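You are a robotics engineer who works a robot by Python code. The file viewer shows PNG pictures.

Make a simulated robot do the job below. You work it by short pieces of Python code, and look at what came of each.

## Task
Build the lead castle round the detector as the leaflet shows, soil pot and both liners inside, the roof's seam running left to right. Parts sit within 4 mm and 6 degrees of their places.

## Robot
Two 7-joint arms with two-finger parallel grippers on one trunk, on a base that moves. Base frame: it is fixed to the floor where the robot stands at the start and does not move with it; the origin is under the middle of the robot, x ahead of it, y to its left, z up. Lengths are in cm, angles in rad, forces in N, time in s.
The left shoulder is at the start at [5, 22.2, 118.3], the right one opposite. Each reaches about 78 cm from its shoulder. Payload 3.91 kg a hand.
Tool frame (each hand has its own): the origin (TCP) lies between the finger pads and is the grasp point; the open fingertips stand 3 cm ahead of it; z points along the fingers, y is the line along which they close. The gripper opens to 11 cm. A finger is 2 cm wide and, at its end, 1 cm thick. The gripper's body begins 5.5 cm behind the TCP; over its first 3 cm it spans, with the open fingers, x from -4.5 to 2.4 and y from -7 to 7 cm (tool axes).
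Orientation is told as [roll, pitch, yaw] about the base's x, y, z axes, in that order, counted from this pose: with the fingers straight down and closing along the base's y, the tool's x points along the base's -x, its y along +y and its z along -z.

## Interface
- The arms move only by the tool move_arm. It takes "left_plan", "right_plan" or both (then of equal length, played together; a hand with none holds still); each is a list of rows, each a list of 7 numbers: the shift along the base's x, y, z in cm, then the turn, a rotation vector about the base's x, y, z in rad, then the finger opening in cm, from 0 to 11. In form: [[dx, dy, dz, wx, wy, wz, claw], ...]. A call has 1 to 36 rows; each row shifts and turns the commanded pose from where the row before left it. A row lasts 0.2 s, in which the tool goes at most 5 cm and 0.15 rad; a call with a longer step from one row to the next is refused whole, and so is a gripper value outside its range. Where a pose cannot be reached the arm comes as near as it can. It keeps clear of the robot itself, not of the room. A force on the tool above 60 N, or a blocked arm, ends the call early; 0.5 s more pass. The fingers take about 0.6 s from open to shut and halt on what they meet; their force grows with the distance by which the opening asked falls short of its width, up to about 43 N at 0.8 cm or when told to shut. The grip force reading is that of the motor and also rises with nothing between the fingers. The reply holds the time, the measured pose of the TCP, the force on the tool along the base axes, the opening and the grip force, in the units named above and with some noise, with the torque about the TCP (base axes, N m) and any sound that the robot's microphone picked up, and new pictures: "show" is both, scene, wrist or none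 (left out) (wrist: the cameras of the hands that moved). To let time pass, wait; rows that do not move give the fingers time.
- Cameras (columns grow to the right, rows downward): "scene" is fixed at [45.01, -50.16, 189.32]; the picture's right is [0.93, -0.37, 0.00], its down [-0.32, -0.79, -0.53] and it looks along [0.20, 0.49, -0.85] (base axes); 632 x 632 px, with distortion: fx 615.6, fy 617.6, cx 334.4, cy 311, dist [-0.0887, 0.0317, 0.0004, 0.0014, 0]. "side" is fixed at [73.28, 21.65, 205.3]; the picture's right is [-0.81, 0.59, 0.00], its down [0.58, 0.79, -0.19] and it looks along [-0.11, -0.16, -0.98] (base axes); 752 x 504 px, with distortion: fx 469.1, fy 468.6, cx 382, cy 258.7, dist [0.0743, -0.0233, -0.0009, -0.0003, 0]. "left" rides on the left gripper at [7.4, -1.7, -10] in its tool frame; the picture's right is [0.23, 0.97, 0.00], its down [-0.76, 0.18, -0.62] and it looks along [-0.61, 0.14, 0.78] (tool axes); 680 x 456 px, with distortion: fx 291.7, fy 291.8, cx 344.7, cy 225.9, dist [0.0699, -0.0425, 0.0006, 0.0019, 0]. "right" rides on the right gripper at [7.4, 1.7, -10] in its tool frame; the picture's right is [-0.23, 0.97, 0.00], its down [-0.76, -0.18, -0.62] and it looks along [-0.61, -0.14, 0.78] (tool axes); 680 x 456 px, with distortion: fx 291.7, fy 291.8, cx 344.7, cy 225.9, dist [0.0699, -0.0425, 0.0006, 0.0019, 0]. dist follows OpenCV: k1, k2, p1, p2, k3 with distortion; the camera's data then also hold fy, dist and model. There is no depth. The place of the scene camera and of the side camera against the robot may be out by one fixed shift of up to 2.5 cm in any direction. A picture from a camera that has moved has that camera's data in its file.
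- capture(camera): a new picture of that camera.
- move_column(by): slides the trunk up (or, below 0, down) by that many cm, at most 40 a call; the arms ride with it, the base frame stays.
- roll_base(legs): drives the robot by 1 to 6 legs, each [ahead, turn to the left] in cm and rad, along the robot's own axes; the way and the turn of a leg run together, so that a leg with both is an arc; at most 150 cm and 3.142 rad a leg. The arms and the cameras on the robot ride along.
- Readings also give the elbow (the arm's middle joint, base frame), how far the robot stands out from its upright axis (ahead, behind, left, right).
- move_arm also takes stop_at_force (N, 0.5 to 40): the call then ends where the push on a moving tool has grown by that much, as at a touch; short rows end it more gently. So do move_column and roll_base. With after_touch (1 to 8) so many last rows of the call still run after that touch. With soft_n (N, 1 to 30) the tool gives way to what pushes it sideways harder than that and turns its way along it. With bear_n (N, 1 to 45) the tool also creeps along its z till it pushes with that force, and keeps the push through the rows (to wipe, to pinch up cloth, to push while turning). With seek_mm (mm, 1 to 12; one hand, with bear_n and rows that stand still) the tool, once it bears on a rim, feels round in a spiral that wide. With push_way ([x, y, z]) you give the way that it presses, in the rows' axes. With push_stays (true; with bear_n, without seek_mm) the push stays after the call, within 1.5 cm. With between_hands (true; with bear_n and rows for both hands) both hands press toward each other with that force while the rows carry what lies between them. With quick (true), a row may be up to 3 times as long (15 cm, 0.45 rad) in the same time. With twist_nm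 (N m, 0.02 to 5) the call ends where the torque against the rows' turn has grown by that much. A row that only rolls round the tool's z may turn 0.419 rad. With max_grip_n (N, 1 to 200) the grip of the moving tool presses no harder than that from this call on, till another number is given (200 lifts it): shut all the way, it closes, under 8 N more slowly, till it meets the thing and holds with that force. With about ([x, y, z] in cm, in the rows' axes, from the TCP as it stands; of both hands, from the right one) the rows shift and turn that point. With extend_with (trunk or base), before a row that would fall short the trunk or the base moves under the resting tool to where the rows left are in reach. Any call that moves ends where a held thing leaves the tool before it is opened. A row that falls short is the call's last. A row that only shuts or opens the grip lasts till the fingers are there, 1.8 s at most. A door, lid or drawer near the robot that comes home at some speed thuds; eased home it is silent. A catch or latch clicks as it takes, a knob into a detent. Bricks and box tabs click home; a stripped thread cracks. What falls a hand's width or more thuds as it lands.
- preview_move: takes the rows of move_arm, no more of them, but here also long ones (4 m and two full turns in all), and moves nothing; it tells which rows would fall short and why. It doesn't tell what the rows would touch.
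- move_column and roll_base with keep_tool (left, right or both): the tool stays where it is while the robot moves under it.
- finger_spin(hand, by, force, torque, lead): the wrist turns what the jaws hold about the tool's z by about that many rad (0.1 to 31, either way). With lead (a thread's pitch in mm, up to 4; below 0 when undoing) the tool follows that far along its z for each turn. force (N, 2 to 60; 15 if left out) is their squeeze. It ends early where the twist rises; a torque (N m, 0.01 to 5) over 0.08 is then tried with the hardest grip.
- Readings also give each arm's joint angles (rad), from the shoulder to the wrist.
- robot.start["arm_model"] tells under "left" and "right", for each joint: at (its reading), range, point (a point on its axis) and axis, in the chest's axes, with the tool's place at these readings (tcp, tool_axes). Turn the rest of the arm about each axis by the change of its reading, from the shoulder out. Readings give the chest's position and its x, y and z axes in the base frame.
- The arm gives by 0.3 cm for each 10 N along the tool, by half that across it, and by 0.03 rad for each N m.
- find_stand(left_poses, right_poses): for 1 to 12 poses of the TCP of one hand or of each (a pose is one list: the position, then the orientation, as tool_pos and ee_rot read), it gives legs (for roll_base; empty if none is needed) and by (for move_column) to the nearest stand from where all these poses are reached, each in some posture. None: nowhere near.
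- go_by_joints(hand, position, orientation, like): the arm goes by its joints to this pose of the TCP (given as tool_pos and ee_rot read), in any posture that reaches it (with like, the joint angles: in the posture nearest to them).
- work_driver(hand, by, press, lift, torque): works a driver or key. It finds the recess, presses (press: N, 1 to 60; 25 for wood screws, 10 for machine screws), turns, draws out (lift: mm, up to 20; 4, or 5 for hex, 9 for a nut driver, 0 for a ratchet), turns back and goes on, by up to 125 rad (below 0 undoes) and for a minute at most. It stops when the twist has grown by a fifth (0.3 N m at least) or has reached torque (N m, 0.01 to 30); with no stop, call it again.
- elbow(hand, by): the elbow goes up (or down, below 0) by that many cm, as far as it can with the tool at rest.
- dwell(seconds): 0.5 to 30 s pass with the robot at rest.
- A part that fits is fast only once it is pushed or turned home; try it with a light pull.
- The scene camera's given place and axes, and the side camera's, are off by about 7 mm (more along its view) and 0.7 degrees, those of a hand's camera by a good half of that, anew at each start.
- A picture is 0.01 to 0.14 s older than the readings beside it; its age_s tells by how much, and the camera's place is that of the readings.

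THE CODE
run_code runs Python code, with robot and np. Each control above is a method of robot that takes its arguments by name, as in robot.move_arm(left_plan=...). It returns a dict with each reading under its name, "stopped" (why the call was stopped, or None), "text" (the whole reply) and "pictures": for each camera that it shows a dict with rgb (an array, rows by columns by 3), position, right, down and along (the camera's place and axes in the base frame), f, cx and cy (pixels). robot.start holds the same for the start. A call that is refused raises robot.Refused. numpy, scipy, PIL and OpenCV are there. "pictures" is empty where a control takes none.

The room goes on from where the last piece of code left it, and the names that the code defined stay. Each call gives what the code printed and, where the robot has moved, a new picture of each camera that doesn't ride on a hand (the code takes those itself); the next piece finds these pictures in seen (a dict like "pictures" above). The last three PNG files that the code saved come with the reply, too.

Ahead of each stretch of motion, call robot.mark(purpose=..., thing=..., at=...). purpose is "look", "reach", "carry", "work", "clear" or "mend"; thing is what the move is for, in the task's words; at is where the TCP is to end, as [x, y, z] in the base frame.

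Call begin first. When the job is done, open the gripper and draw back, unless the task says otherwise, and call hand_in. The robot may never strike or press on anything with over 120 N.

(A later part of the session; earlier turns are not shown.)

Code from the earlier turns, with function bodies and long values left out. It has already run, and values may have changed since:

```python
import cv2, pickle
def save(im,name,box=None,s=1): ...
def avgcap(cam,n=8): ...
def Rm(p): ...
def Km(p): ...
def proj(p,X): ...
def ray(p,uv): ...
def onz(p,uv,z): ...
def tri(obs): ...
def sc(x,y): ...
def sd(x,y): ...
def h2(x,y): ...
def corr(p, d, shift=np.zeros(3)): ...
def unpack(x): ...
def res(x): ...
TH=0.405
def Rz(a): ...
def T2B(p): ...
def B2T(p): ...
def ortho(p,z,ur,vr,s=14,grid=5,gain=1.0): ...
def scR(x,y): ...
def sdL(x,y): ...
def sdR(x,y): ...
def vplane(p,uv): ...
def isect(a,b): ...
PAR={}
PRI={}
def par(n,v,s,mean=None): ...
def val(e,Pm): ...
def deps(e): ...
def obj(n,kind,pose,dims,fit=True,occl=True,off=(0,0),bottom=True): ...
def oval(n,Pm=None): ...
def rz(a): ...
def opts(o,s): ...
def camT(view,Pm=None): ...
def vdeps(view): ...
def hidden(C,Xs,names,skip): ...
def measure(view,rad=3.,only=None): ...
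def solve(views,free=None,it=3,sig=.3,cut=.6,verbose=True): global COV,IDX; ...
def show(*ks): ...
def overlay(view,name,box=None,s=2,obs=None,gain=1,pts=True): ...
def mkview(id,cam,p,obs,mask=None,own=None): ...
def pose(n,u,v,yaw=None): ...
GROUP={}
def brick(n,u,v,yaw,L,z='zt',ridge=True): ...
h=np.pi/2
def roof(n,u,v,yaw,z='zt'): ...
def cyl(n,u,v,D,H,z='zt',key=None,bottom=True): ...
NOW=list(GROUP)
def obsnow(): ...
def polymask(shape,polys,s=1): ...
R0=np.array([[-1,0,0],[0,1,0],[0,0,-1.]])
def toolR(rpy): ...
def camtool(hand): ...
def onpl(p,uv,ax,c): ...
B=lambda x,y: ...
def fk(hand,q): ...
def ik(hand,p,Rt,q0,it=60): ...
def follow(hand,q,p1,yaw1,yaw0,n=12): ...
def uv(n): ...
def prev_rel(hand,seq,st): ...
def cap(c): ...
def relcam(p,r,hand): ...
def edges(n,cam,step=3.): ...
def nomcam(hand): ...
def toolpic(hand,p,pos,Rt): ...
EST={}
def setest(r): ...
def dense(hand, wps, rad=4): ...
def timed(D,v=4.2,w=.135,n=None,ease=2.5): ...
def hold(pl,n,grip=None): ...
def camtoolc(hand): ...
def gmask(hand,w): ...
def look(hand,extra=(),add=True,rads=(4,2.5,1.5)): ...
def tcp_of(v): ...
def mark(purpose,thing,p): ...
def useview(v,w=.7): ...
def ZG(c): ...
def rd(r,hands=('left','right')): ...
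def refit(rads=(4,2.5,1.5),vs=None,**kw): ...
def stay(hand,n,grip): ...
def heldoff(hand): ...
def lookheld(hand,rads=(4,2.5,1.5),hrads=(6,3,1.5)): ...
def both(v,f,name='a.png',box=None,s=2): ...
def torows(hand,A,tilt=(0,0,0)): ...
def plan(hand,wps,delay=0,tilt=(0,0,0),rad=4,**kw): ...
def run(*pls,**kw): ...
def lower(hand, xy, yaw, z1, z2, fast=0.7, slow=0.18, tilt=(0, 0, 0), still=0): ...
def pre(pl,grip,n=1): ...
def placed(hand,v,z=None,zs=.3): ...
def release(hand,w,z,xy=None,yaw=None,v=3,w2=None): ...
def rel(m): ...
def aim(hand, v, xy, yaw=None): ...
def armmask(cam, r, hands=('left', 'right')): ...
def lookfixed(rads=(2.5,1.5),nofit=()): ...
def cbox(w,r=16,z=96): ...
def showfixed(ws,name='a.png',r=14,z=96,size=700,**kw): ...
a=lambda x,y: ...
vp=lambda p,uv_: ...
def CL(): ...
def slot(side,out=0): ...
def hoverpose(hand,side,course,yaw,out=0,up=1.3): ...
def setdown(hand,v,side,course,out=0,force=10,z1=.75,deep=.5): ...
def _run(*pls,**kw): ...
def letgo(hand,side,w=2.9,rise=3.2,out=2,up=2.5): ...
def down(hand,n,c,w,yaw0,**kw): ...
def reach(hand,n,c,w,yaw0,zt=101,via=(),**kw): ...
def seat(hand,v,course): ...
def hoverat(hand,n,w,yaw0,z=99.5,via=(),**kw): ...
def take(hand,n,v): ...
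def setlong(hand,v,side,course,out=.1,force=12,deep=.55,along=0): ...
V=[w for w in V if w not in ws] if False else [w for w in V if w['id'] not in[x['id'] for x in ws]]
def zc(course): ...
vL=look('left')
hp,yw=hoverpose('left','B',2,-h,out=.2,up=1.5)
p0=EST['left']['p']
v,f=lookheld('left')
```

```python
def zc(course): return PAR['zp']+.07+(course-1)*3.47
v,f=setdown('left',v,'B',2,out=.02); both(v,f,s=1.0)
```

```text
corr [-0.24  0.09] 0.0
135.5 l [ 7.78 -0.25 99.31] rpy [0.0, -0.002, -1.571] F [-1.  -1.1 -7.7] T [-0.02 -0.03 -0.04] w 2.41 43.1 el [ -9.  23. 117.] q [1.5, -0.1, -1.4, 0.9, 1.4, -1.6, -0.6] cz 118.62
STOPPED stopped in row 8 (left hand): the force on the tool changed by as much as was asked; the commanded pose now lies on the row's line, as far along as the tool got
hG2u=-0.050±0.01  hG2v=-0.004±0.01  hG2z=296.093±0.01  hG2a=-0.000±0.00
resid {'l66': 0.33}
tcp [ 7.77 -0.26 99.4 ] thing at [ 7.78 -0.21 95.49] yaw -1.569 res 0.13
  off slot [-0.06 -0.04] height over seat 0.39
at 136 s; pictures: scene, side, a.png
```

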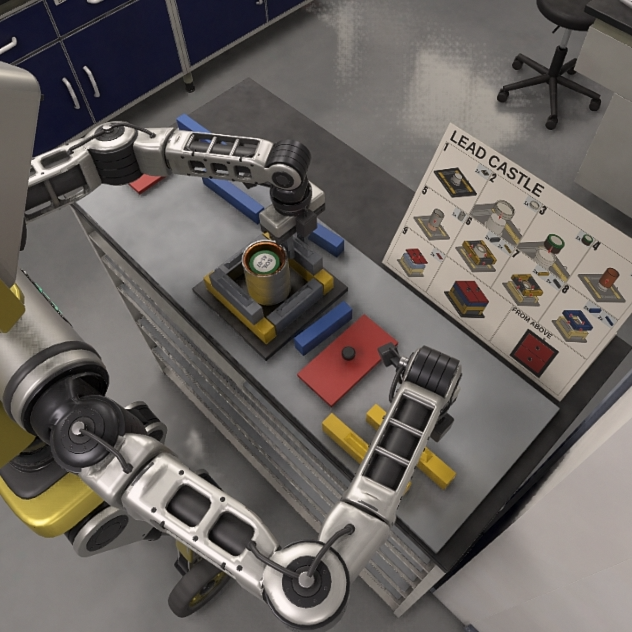

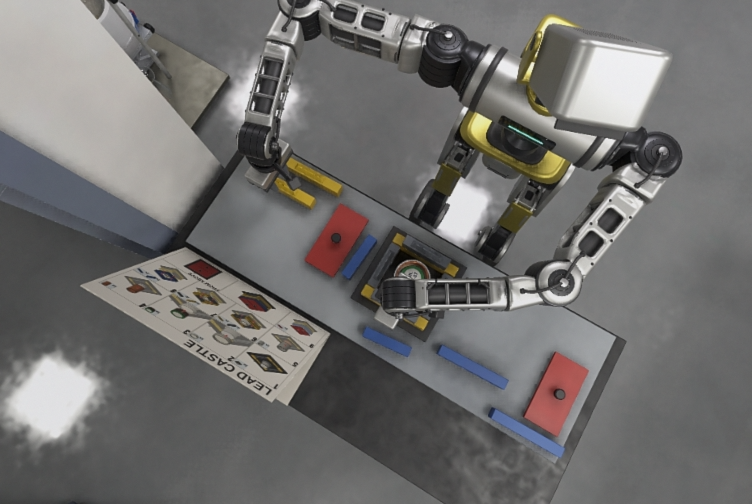

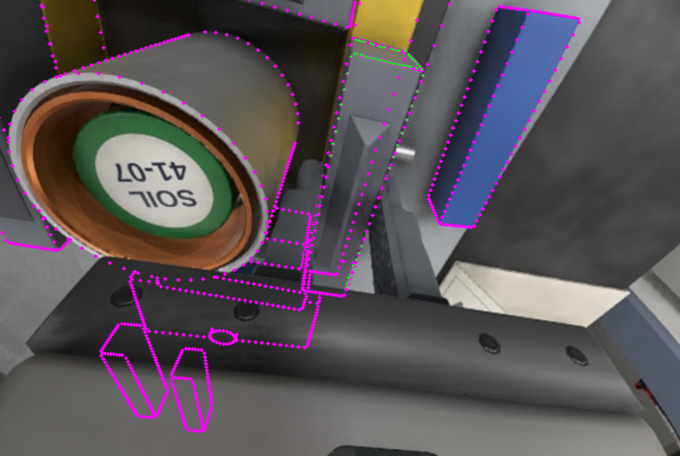

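```python
def checkheld(hand,v,L,ya,show_=True,name='b.png'):
    global V
    p,Rt=tcp_of(v); q=p+Rt@R0.T@heldoff(hand)[0]
    par('tu',q[0],.5);par('tv',q[1],.5);par('tz',q[2]-.1,.5);par('ta',ya,.05)
    obj('t','box',['tu','tv','tz','ta'],[L,'W','H']); GROUP['t']=['t']; NOW.append('t')
    ws=lookfixed(rads=(2.5,2,1.5)); NOW.remove('t'); show('tu','tv','tz','ta')
    if show_: showfixed(ws,name,r=12,z=97,size=700)
    V=[w for w in V if w['id'] not in[x['id'] for x in ws]]
checkheld('left',v,'Ls',h); print(slot('B'),zc(2))
```

```text
resid {'sc67': 0.13, 'si68': 0.21}
tu=7.711±0.19  tv=-0.281±0.21  tz=95.381±0.40  ta=1.576±0.01
(array([ 7.84, -0.18]), np.float64(1.5711728872629458)) 95.09628273920652
at 136 s; pictures: b.png
```

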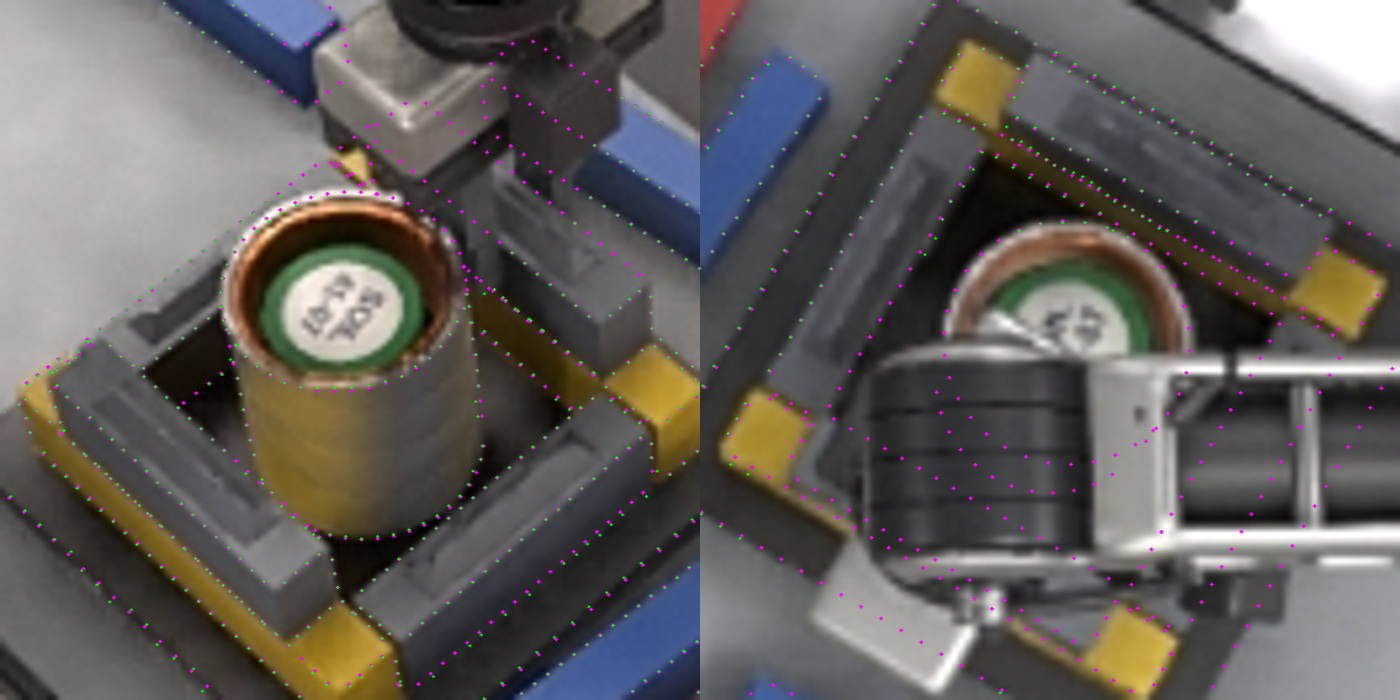

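```python
seat('left',v,2); PRI['pG2z']=(zc(2),.15)
mark('clear','short grey brick',EST['left']['p']+[2,0,5.7])
r=run(letgo('left','B'),down('right','Y3',.8,3.6,-h))
vL=look('left'); vR=look('right'); refit(vs=[vL,vR]); rel('pG1'); rel('pG2'); useview(vL); useview(vR)
take('right','Y3',vR); vpre=vR; overlay(vL,'a.png',s=1.3); overlay(vR,'b.png',s=1.0)
```

```text
137.4 l [  9.71  -0.11 105.05] rpy [-0.002, -0.002, -1.571] F [-0.6 -0.8 -0.4] T [ 0.02 -0.03  0.  ] w 2.94 0.0 el [ -9.  21. 120.] q [1.6, -0.2, -1.4, 0.8, 1.5, -1.7, -0.7] cz 118.54
137.4 r [ -4.29 -39.17  93.84] rpy [-0.006, -0.003, -1.555] F [0.  0.1 0.1] T [0.   0.   0.01] w 3.63 0.0 el [-32. -46. 118.] q [1.6, 1.4, -1.8, 1.7, -1.6, 1.4, -1.3] cz 118.54
resid {'l69': 0.22, 'r70': 0.4}
pG1 du -7.30 dv -0.00 z-zp 3.57 a -1.577
pG2 du 7.23 dv 0.04 z-zp 3.78 a -1.571
in hand [-0.02  0.12 -3.69] -0.001
at 137 s; pictures: scene, side, a.png, b.png
```

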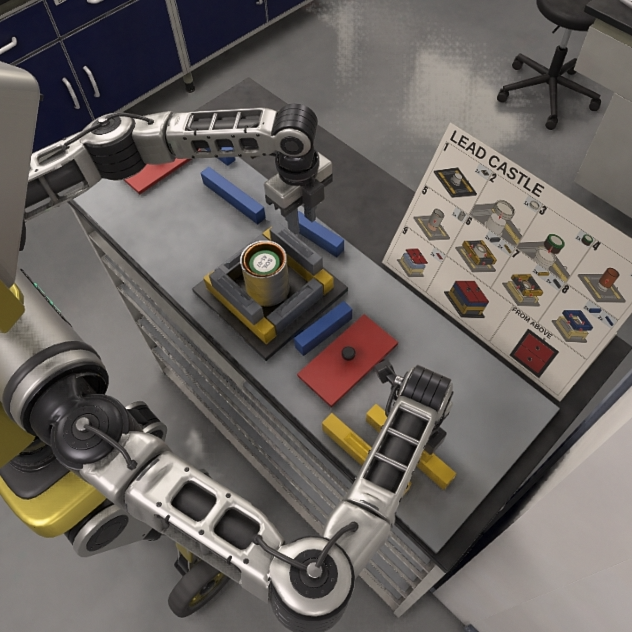

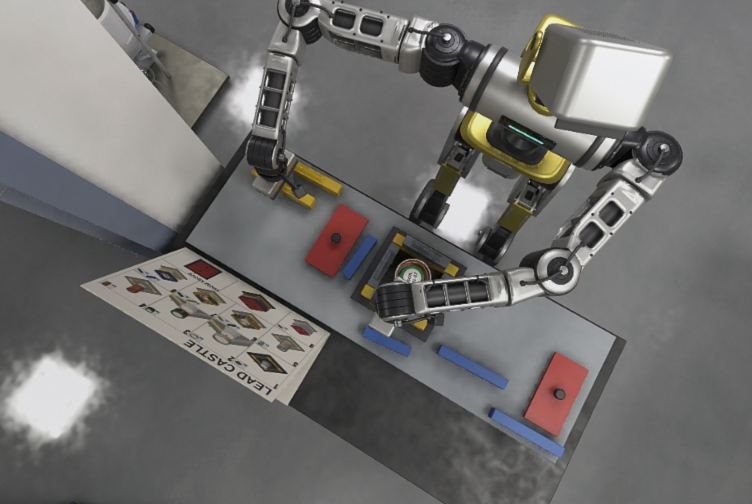

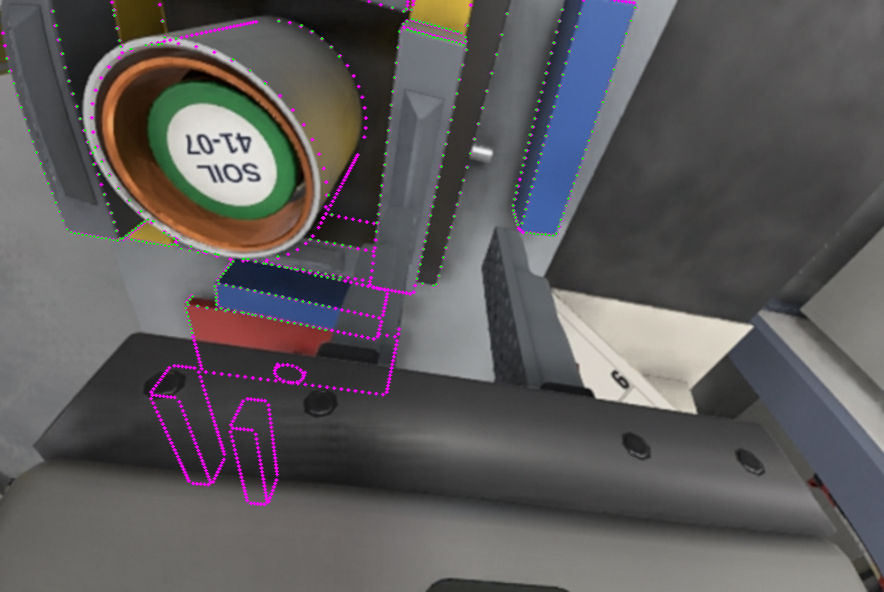

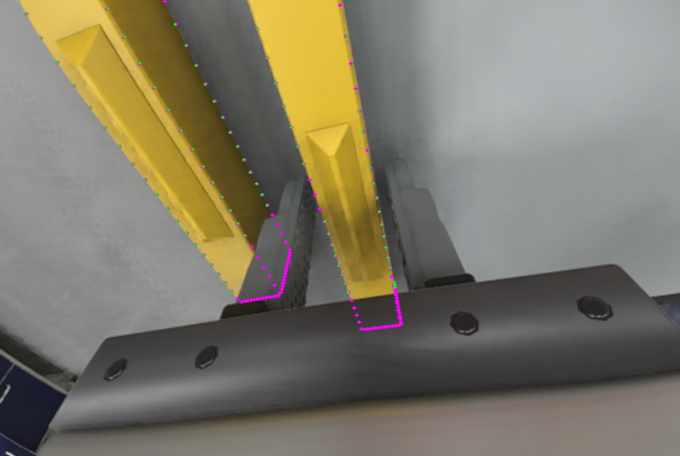

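```python
def ridgepos(hand,w,hz):
    # brick's lengthwise place in the fingers from its ridge's near end
    cam=camT(mkview('x',hand,toolpic(hand,w['p'],T2B([0,0,300]),Rz(TH)@R0),[],own=False))
    xs=np.arange(-4.6,-3.2,.01); ys=np.linspace(-.4,.4,9)
    G=np.array([[[x,y,hz+PAR['H']+.05] for y in ys] for x in xs]); m=proj(cam,G).astype('float32')
    pr=cv2.remap(w['im'],m[...,0],m[...,1],cv2.INTER_CUBIC).mean((1,2)); dd=pr[8:-8]-.5*(pr[:-16]+pr[16:])
    return xs[8:-8][dd.argmin()]
VB={w['id']:w for w in V}
print('ridge near end',[round(ridgepos(hd,VB[k],z)-u,2) for hd,k,z,u in(('right','r39',295.72,.06),('right','r51',295.87,-.09),('left','l43',295.6,0),('left','l55',296.13,.045),('left','l62',296.09,-.04),('right','r70',PAR['hY3z'],PAR['hY3u']))])
PRI['hY3u']=(PAR['hY3u'],.02)
r=run(stay('right',2,0),max_grip_n=200)
hp,yw=hoverpose('right','R',2,-np.pi,out=.2,up=PAR['H']+1.0); mark('carry','long yellow brick, second course right',hp-[0,0,4.4]); p0=EST['right']['p']
r=run(plan('right',[(*p0[:2],100,EST['right']['yaw'],0,3),(hp[0],hp[1]-5,105,yw,0,4),(*hp[:2],104.5,yw,0,1),(*hp,yw,0)],v=3,ease=4.5,w=.125),
      hoverat('left','BL1',3.6,-h,via=[(10.3,12,105,-h,3.6)]))
print('aimed',hp); vL=look('left'); refit(vs=[vL]); useview(vL); v,f=lookheld('right'); print('slot',slot('R'),'ridge',ridgepos('right',v,PAR['hY3z'])-PAR['hY3u']); both(v,f,s=1.3)
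ws=lookfixed(); rel('pG1'); rel('pG2')
```

```text
ridge near end [np.float64(-3.97), np.float64(-3.99), np.float64(-4.0), np.float64(-3.95), np.float64(-3.96), np.float64(-3.92)]
138.1 r [ -4.3  -39.17  93.98] rpy [-0.005, -0.003, -1.556] F [ 2.2 -0.1  0.2] T [ 0.03 -0.09 -0.02] w 2.4 43.0 el [-32. -46. 118.] q [1.6, 1.4, -1.8, 1.7, -1.6, 1.4, -1.3] cz 118.54
143.5 r [  0.68  -7.61 103.1 ] rpy [-0.008, -0.004, -3.143] F [ -0.2  -0.6 -15.7] T [-0.02 -0.01 -0.01] w 2.41 43.2 el [-14. -33. 122.] q [1.7, 0.6, -1.7, 1.8, -1.4, 1.5, 1.1] cz 118.42
143.5 l [10.47 22.19 99.44] rpy [0.0, 0.0, -1.526] F [ 0.4  0.5 -0.2] T [-0.02  0.02  0.01] w 3.5 0.0 el [-12.  40. 116.] q [1.5, 0.5, -1.4, 1.3, 1.5, -1.7, -0.8] cz 118.42
aimed [  0.56  -7.63 103.18]
resid {'l71': 0.37}
hY3u=-0.024±0.02  hY3v=-0.002±0.01  hY3z=296.316±0.01  hY3a=-0.001±0.00
resid {'r72': 0.31}
tcp [  0.72  -7.69 103.12] thing at [ 0.73 -7.66 99.43] yaw 3.138 res 0.37
slot (array([ 0.59, -7.43]), np.float64(0.0005033378173544073)) ridge -3.8760042536528925
resid {'sc73': 0.12, 'si74': 0.22}
pG1 du -7.30 dv -0.01 z-zp 3.56 a -1.576
pG2 du 7.21 dv 0.02 z-zp 3.57 a -1.574
at 144 s; pictures: scene, side, a.png
```

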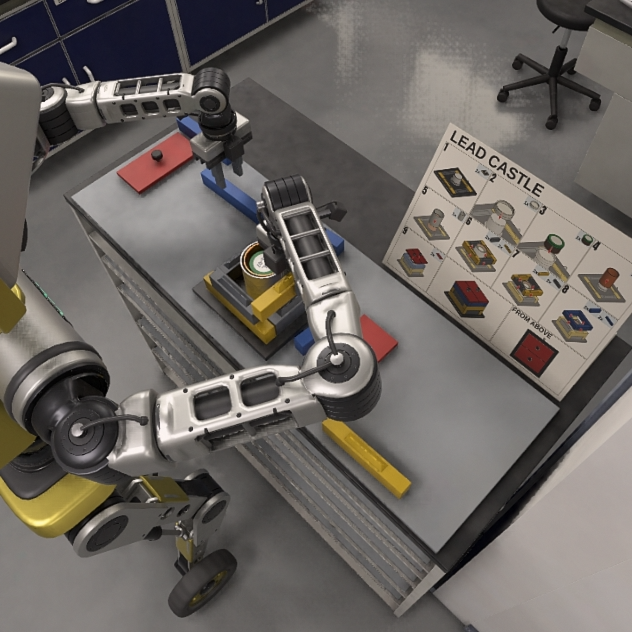

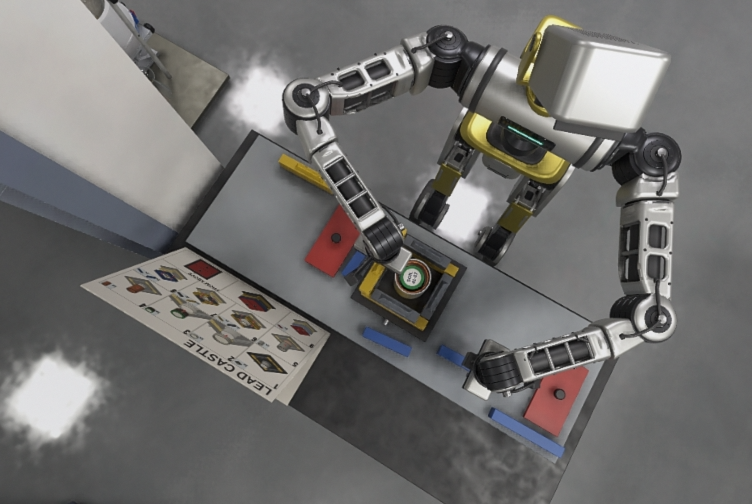

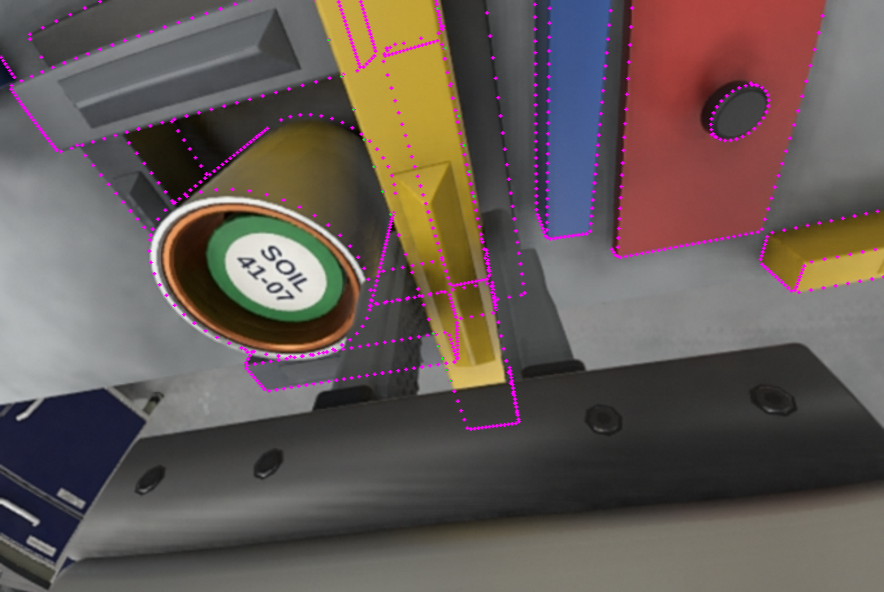

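```python
VB={w['id']:w for w in V}
def rings(ids,tag,name=None,box=None):
    # fit liner rims and pot lid afresh in the given views (camera poses held)
    out=[]
    for nm,D,z,src_ in(('sn',PAR['snD'],PAR['psnz']+PAR['snH'],'psn'),('cu',PAR['cuD']-.54,PAR['psnz']+PAR['cuH'],'pcu'),('lab',3.85,PAR['ppotz']+PAR['potH'],'ppot')):
        k=tag+nm; par(k+'u',PAR[src_+'u'],.5);par(k+'v',PAR[src_+'v'],.5);par(k+'D',D,.02 if nm=='sn' else .2)
        obj(k,'ring',[k+'u',k+'v',z,0],[k+'D',k+'D',0],occl=False); out.append(k)
    vs=[]
    for i in ids:
        w=dict(VB[i]); w['obs']=out; w['M']={}; vs.append(w)
    for rad in(6,3,2,1.5):
        for w in vs: measure(w,rad if w['cam'] in('left','right') else min(rad,1.5))
        solve(vs,free=lambda s:s.startswith(tag),verbose=False)
    print(ids,[(k[len(tag):],round(PAR[k+'u']-PAR['Pu'],2),round(PAR[k+'v']-PAR['Pv'],2),round(PAR[k+'D'],2)) for k in out]); return vs
ims=[]
for i in('l50','l60','l65','l66','l69','r72'):
    vs=rings([i],'q'); c=proj(camT(vs[0]),np.array([.6,-.2,100.7])).astype(int)
    ims.append(overlay(vs[0],None,(c[0]-150,c[1]-120,c[0]+150,c[1]+120),1.7))
save(np.vstack([np.hstack(ims[:3]),np.hstack(ims[3:])]),'a.png')
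```

```text
['l50'] [('sn', np.float64(0.15), np.float64(0.06), np.float64(8.13)), ('cu', np.float64(-0.09), np.float64(0.18), np.float64(6.6)), ('lab', np.float64(-0.06), np.float64(0.07), np.float64(4.03))]
['l60'] [('sn', np.float64(0.14), np.float64(0.16), np.float64(8.13)), ('cu', np.float64(-0.1), np.float64(0.17), np.float64(6.6)), ('lab', np.float64(-0.08), np.float64(0.08), np.float64(4.03))]
['l65'] [('sn', np.float64(0.09), np.float64(0.08), np.float64(8.12)), ('cu', np.float64(-0.0), np.float64(0.0), np.float64(6.78)), ('lab', np.float64(-0.17), np.float64(0.0), np.float64(4.02))]
['l66'] [('sn', np.float64(0.07), np.float64(0.07), np.float64(8.12)), ('cu', np.float64(0.01), np.float64(0.11), np.float64(6.59)), ('lab', np.float64(-0.19), np.float64(-0.01), np.float64(4.02))]
['l69'] [('sn', np.float64(0.13), np.float64(0.03), np.float64(8.12)), ('cu', np.float64(0.01), np.float64(0.15), np.float64(6.62)), ('lab', np.float64(-0.15), np.float64(0.07), np.float64(4.03))]
['r72'] [('sn', np.float64(0.17), np.float64(-0.03), np.float64(8.13)), ('cu', np.float64(0.05), np.float64(0.11), np.float64(6.73)), ('lab', np.float64(-0.16), np.float64(0.15), np.float64(4.03))]
at 144 s; pictures: a.png
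```

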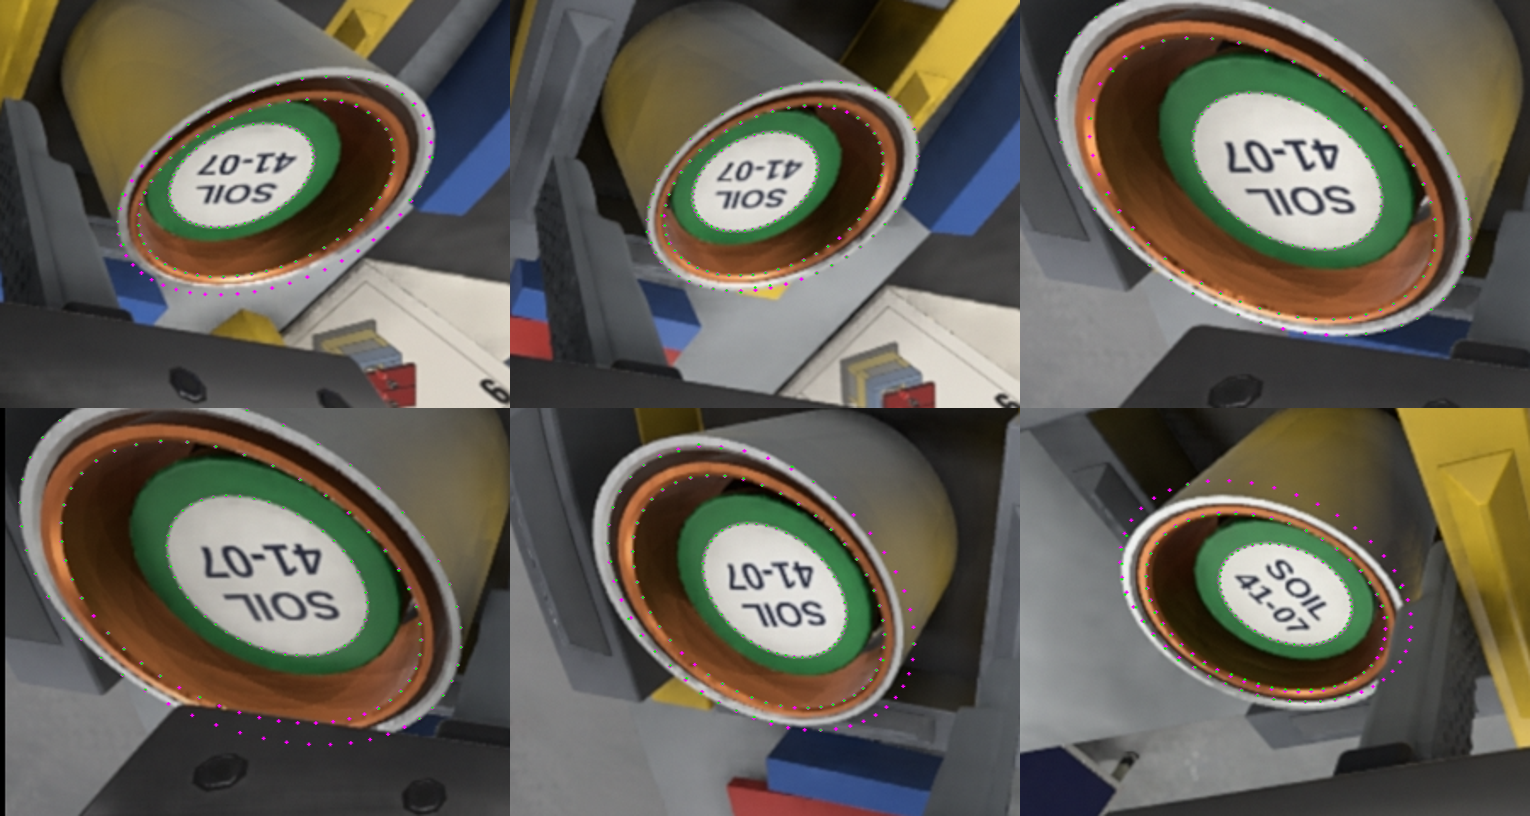

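```python
def renew(old,new,du=0,dv=0):
    par(new+'u',PAR[old+'u']+du,.3);par(new+'v',PAR[old+'v']+dv,.3)
    obj(new,'cyl',[new+'u',new+'v','psnz',0],['snD','snD','snH']); GROUP[new]=[new]; NOW[NOW.index(old)]=new; PAR[new+'z']=PAR['psnz'];PAR[new+'a']=0
    PRI[new+'z']=(PAR['psnz'],1);PRI[new+'a']=(0,1)
renew('psn','sn2',du=-.2)
for i in('l69','r72','sc73','si74'):
    w=VB[i]; w['obs']=['sn2' if n=='psn' else n for n in w['obs']]
refit(vs=[VB[i] for i in('l69','r72','sc73','si74')],rads=(2,1.5)); rel('sn2'); print(tcp_of(v)[0])
PAR['hY3u']=.05; PRI['hY3u']=(.05,.02)
v,f=setlong('right',v,'R',2); both(v,f,s=1.3)
```

```text
resid {'l69': 0.22, 'r72': 0.29, 'sc73': 0.11, 'si74': 0.2}
sn2 du -0.19 dv 0.17 z-zp 0.07 a 0.000
[  0.72  -7.7  103.11]
corr [-0.06  0.24] 0.005
147.7 r [ 0.71 -7.46 98.79] rpy [-0.007, -0.004, -3.137] F [ -1.2   1.4 -13.4] T [ 0.01 -0.13  0.05] w 2.41 42.9 el [-13. -33. 121.] q [1.7, 0.6, -1.7, 1.8, -1.5, 1.5, 1.1] cz 118.41
STOPPED stopped in row 17 (right hand): the force on the tool changed by as much as was asked; the commanded pose now lies on the row's line, as far along as the tool got
hY3u=0.050±0.02  hY3v=-0.006±0.01  hY3z=296.315±0.01  hY3a=-0.001±0.00
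resid {'r75': 0.32}
tcp [ 0.66 -7.44 98.86] thing at [ 0.6  -7.41 95.17] yaw -3.136 res 0.29
  off slot [0.02 0.01] height over seat 0.07
at 148 s; pictures: scene, side, a.png
```

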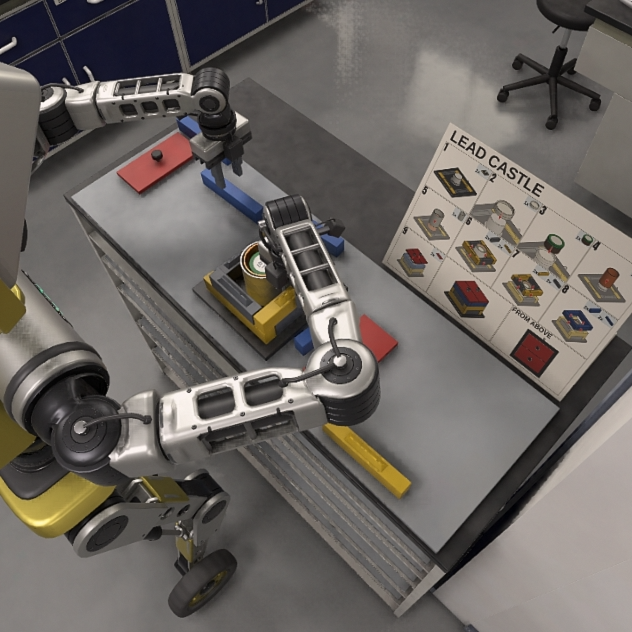

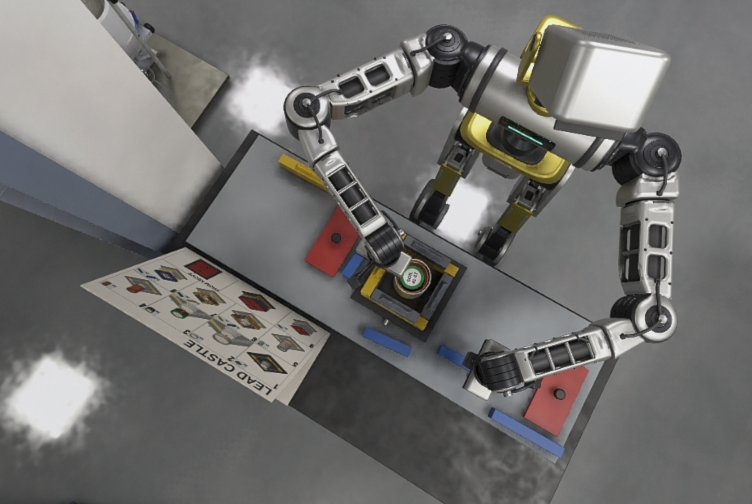

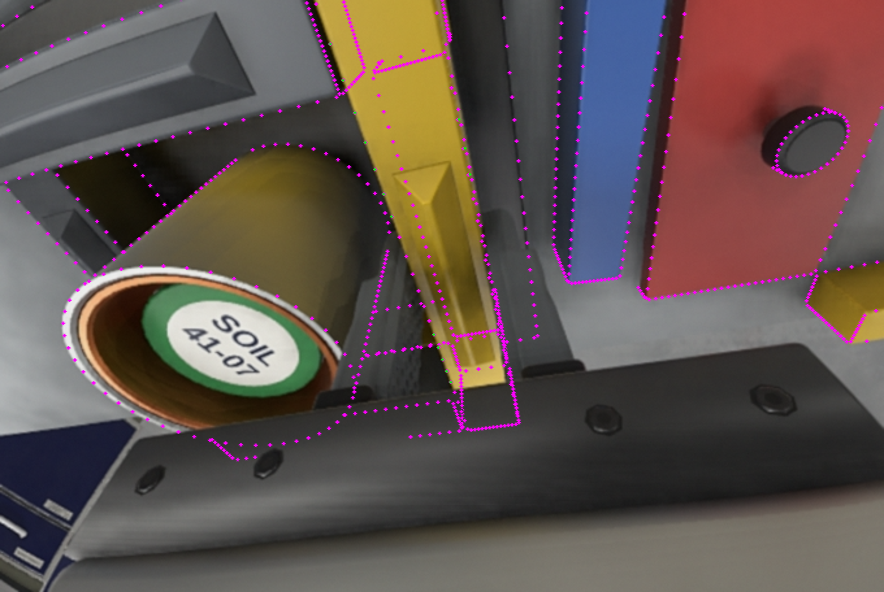

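```python
seat('right',v,2); PRI['pY3z']=(zc(2),.12)
mark('clear','long yellow brick',EST['right']['p']+[0,-2,5.7])
r=run(letgo('right','R',w=2.78,rise=3.8))
renew('sn2','sn3')
vR=look('right'); refit(vs=[vR]); useview(vR); rel('pY3'); rel('sn3'); overlay(vR,'a.png',s=1.3)
mark('reach','long yellow brick',[*uv('Y2'),ZG(.8)])
r=run(reach('right','Y2',.8,3.8,-h,via=[(-4,-20,105,-2.4,3.8,6)]))
vR=look('right'); ws=lookfixed(); refit(vs=[vR]); useview(vR); rel('pY3'); rel('sn3'); take('right','Y2',vR); print('ridge',ridgepos('right',vR,PAR['hY2z'])+3.97); overlay(vR,'b.png',s=1); showfixed(ws,'c.png',r=12,z=97)
```

```text
149.6 r [  0.46  -9.47 105.18] rpy [-0.004, 0.003, -3.136] F [0.1 0.2 1. ] T [-0.03 -0.01  0.02] w 2.83 0.0 el [-15. -34. 123.] q [1.8, 0.7, -1.6, 1.8, -1.4, 1.6, 1.1] cz 118.47
resid {'r76': 0.27}
pY3 du -0.01 dv -7.23 z-zp 3.60 a -3.136
sn3 du -0.20 dv 0.21 z-zp 0.08 a 0.000
153.6 r [-10.31 -35.11  93.66] rpy [0.002, 0.002, -1.542] F [-0.2 -0.7  0.2] T [ 0.04 -0.01  0.01] w 3.82 0.0 el [-36. -47. 118.] q [1.5, 1.6, -1.7, 2.0, -1.7, 1.4, -1.1] cz 118.46
resid {'sc78': 0.12, 'si79': 0.22}
resid {'r77': 0.29}
pY3 du -0.03 dv -7.24 z-zp 3.57 a -3.135
sn3 du -0.20 dv 0.20 z-zp 0.07 a 0.000
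in hand [-0.07 -0.06 -3.57] 0.003
ridge 0.06999999999998563
at 154 s; pictures: scene, side, a.png, b.png, c.png
```

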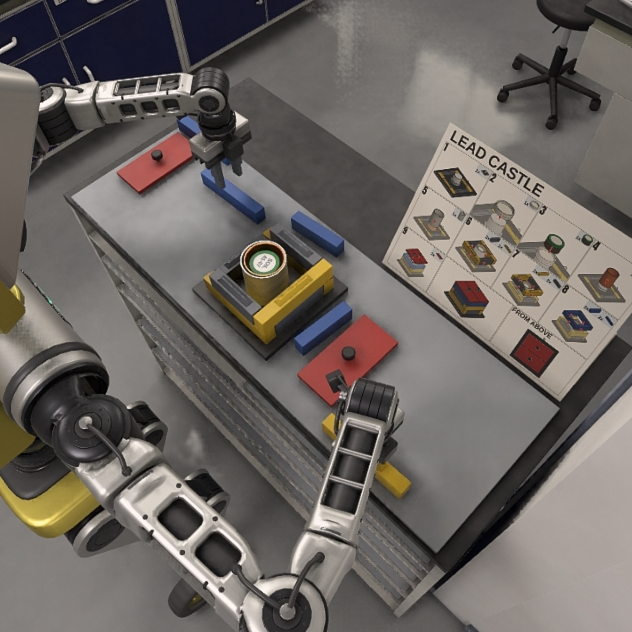

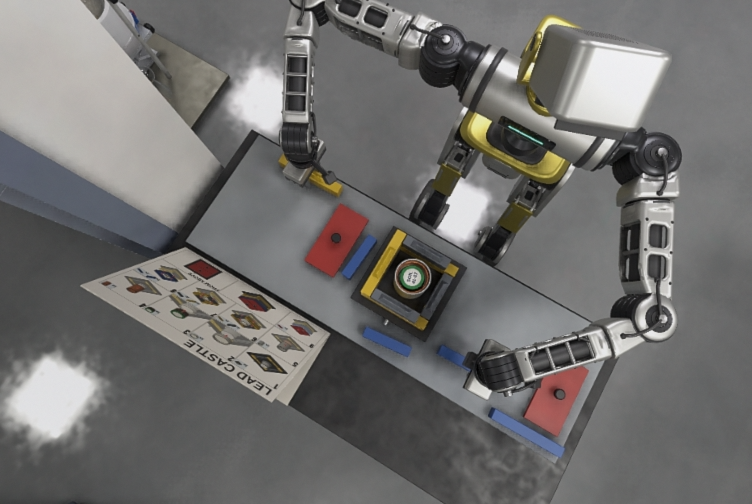

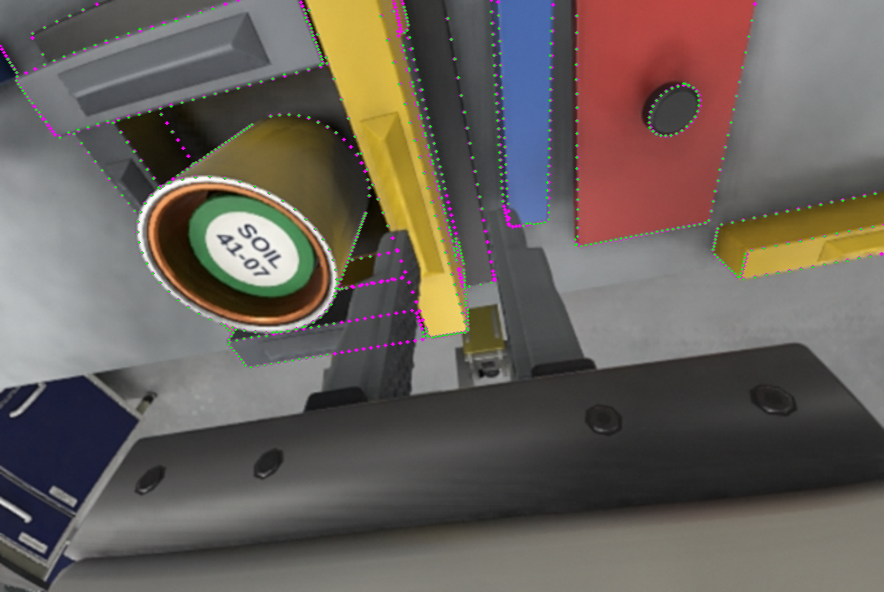

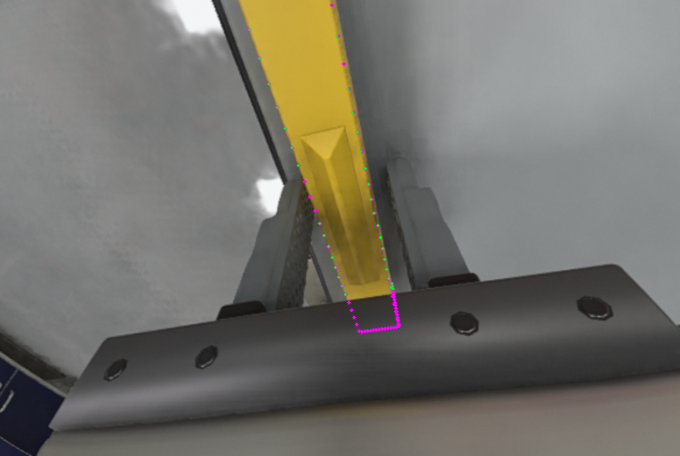

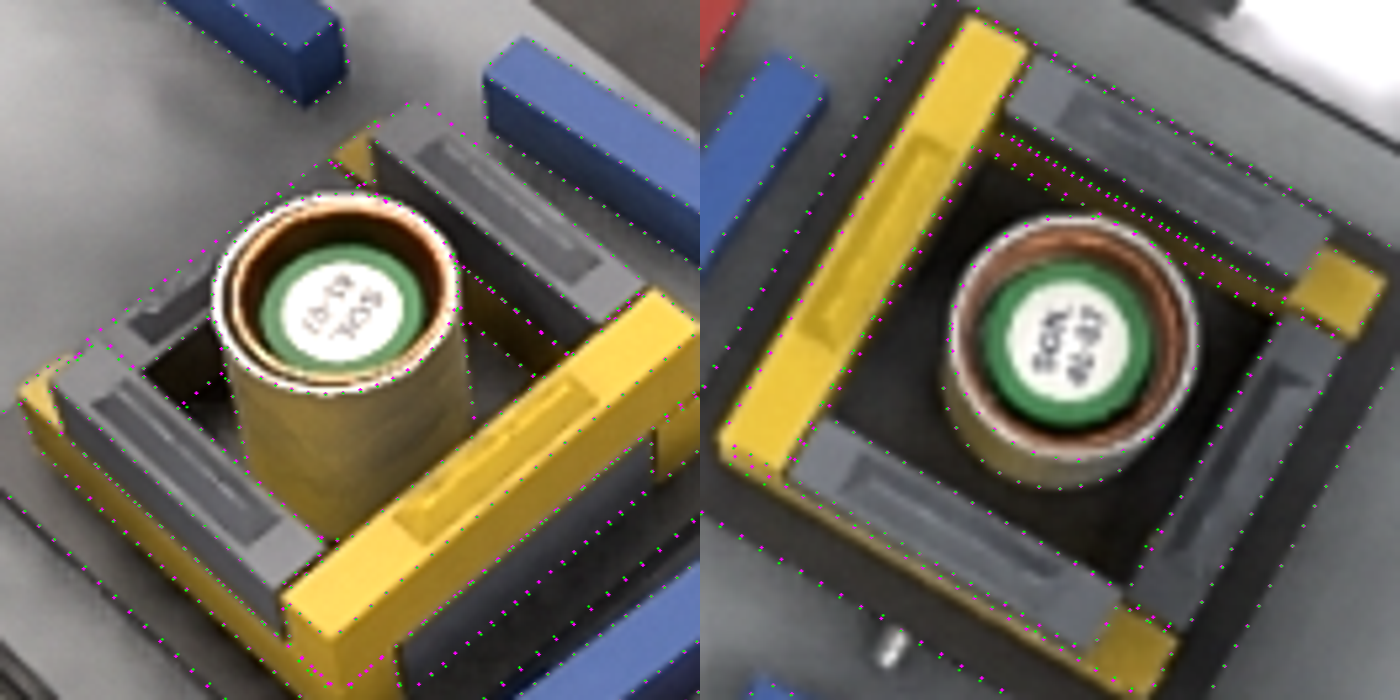

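```python
PAR['hY2u']=.05; PRI['hY2u']=(.05,.02)
r=run(stay('right',2,0),max_grip_n=200)
hp,yw=hoverpose('right','L',2,-np.pi,out=.35,up=PAR['H']+1.0); mark('carry','long yellow brick, second course left',hp-[0,0,4.4]); p0=EST['right']['p']
r=run(plan('right',[(*p0[:2],101,EST['right']['yaw'],0,4),(-2,-14,107,-2.7,0,6),(hp[0],hp[1]+.2,107,yw,0,1.5),(*hp,yw,0)],v=3.3,ease=4.5,w=.125))
print('aimed',hp); v,f=lookheld('right'); print('slot',slot('L'),'ridge',ridgepos('right',v,PAR['hY2z'])+3.97); both(v,f,s=1.3)
```

```text
154.3 r [-10.36 -35.12  93.66] rpy [0.002, 0.002, -1.542] F [-2.2 -0.   0.4] T [-0.   -0.03  0.01] w 2.41 42.8 el [-36. -47. 118.] q [1.5, 1.6, -1.7, 2.0, -1.7, 1.4, -1.1] cz 118.46
160.1 r [  0.73   7.48 103.18] rpy [-0.001, -0.002, -3.14] F [  0.7  -0.9 -15.1] T [ 0.02  0.01 -0.01] w 2.41 42.9 el [ -9. -20. 123.] q [1.7, 0.2, -1.7, 1.5, -1.4, 1.5, 1.3] cz 118.27
aimed [  0.63   7.43 103.07]
hY2u=0.050±0.02  hY2v=-0.018±0.01  hY2z=296.428±0.01  hY2a=0.001±0.00
resid {'r80': 0.18}
tcp [  0.72   7.5  103.21] thing at [ 0.67  7.52 99.64] yaw -3.138 res 0.38
slot (array([0.57, 7.08]), np.float64(0.0006995384792155059)) ridge 0.049999999999986056
at 160 s; pictures: scene, side, a.png
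```

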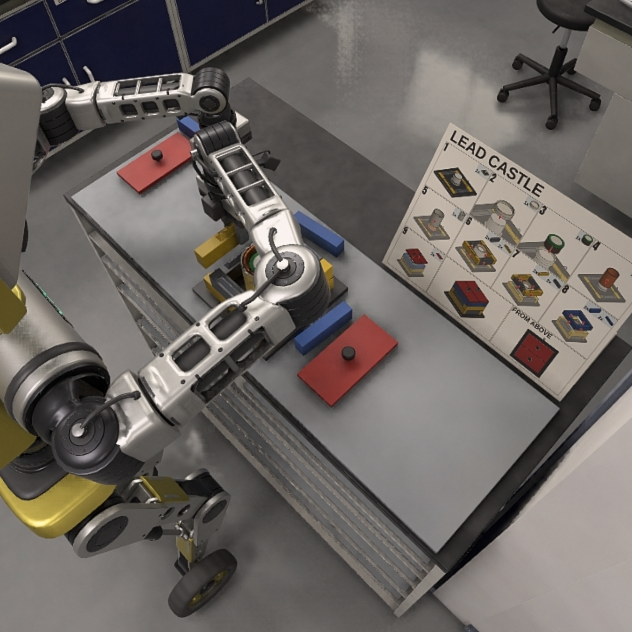

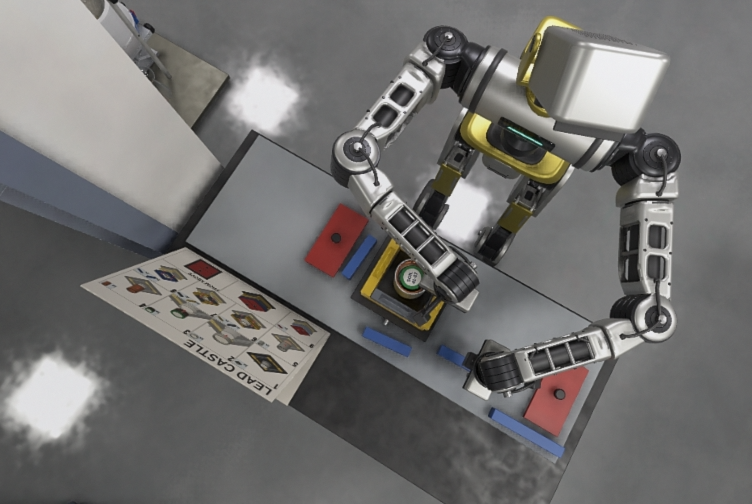

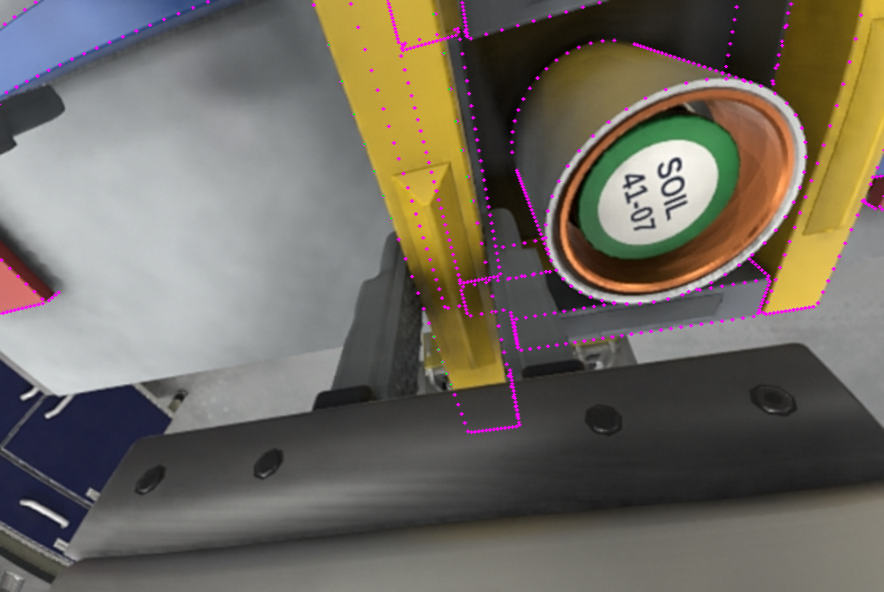

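```python
v,f=setlong('right',v,'L',2,out=.14); both(v,f,s=1.3)
```

```text
corr [-0.09 -0.44] -0.003
164.3 r [ 0.62  7.08 98.77] rpy [-0.003, 0.001, -3.147] F [ -0.    2.5 -13. ] T [ 0.08 -0.17  0.08] w 2.41 42.7 el [ -9. -20. 121.] q [1.7, 0.2, -1.7, 1.5, -1.5, 1.5, 1.3] cz 118.26
STOPPED stopped in row 17 (right hand): the force on the tool changed by as much as was asked; the commanded pose now lies on the row's line, as far along as the tool got
hY2u=0.050±0.02  hY2v=-0.011±0.01  hY2z=296.433±0.01  hY2a=0.001±0.00
resid {'r81': 0.4}
tcp [ 0.66  7.04 98.75] thing at [ 0.6   7.05 95.18] yaw 3.141 res 0.22
  off slot [ 0.02 -0.03] height over seat 0.08
at 164 s; pictures: scene, side, a.png
```

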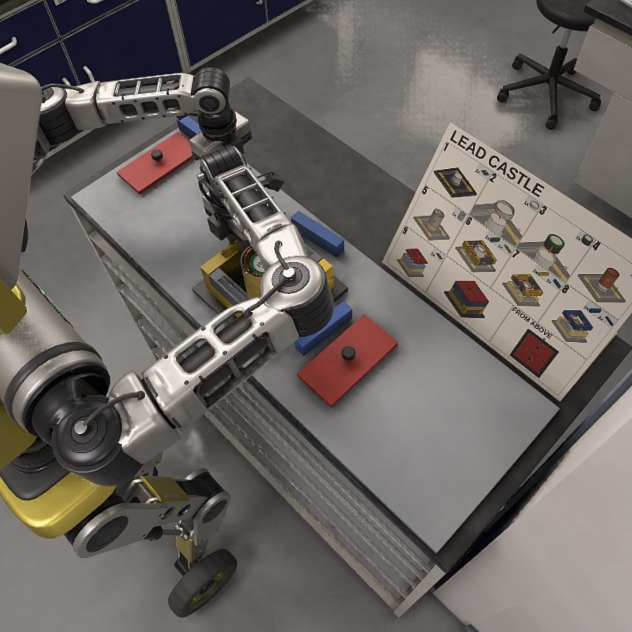

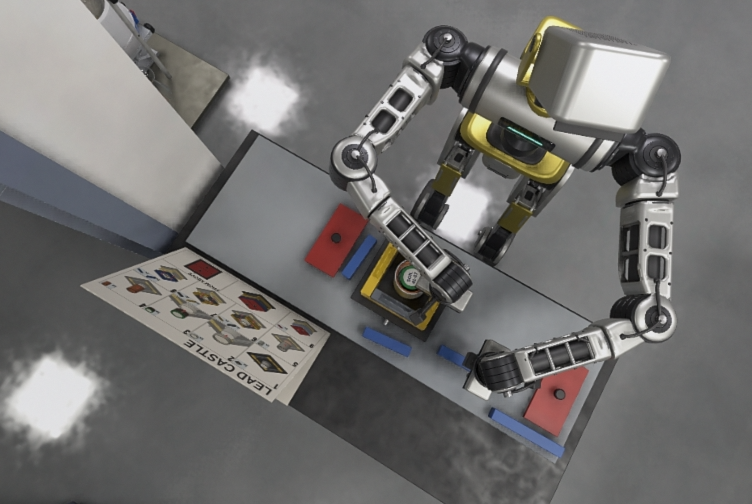

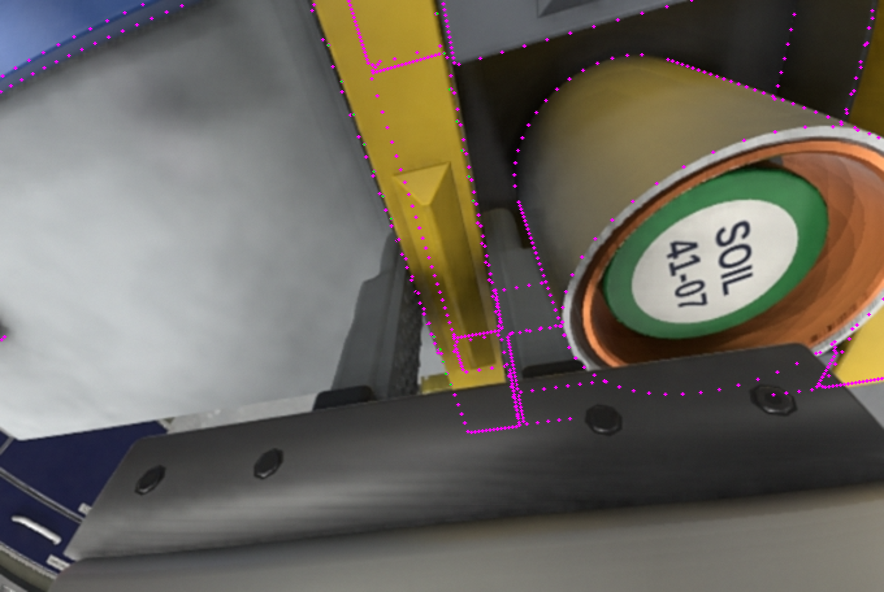

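```python
seat('right',v,2); PRI['pY2z']=(zc(2),.12)
mark('clear','long yellow brick',EST['right']['p']+[0,1,6.3])
r=run(letgo('right','L',w=2.78,rise=3.8,out=1))
renew('sn3','sn4')
vR=look('right'); refit(vs=[vR]); useview(vR); rel('pY2'); rel('sn4'); overlay(vR,'a.png',s=1.3)
mark('reach','short blue brick',[*uv('BS1'),ZG(.9)])
r=run(reach('right','BS1',.9,3.6,-h,zt=104,via=[(11,4,106,-1.9,3.6,4)]))
vR=look('right'); ws=lookfixed(); refit(vs=[vR]); useview(vR); rel('pY2'); rel('sn4'); take('right','BS1',vR); overlay(vR,'b.png',s=1)
```

```text
166.7 r [  0.61   8.04 104.88] rpy [0.006, -0.001, -3.145] F [0.8 0.6 0. ] T [0.03 0.02 0.  ] w 2.82 0.0 el [ -9. -19. 124.] q [1.8, 0.1, -1.6, 1.4, -1.4, 1.6, 1.3] cz 118.32
resid {'r82': 0.24}
pY2 du 0.22 dv 7.19 z-zp 3.72 a 3.139
sn4 du -0.22 dv 0.15 z-zp 0.08 a 0.000
171.0 r [15.42  2.43 93.93] rpy [0.001, 0.001, -1.464] F [-0.1  0.1 -0.1] T [-0.   -0.01 -0.02] w 3.55 0.1 el [ -9. -12. 116.] q [1.5, -0.1, -1.7, 0.5, -1.5, 1.5, -1.1] cz 118.32
resid {'sc84': 0.11, 'si85': 0.21}
resid {'r83': 0.33}
pY2 du 0.02 dv 7.20 z-zp 3.52 a 3.139
sn4 du -0.22 dv 0.12 z-zp 0.08 a 0.000
in hand [ 0.06  0.11 -3.66] -0.002
at 171 s; pictures: scene, side, a.png, b.png
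```

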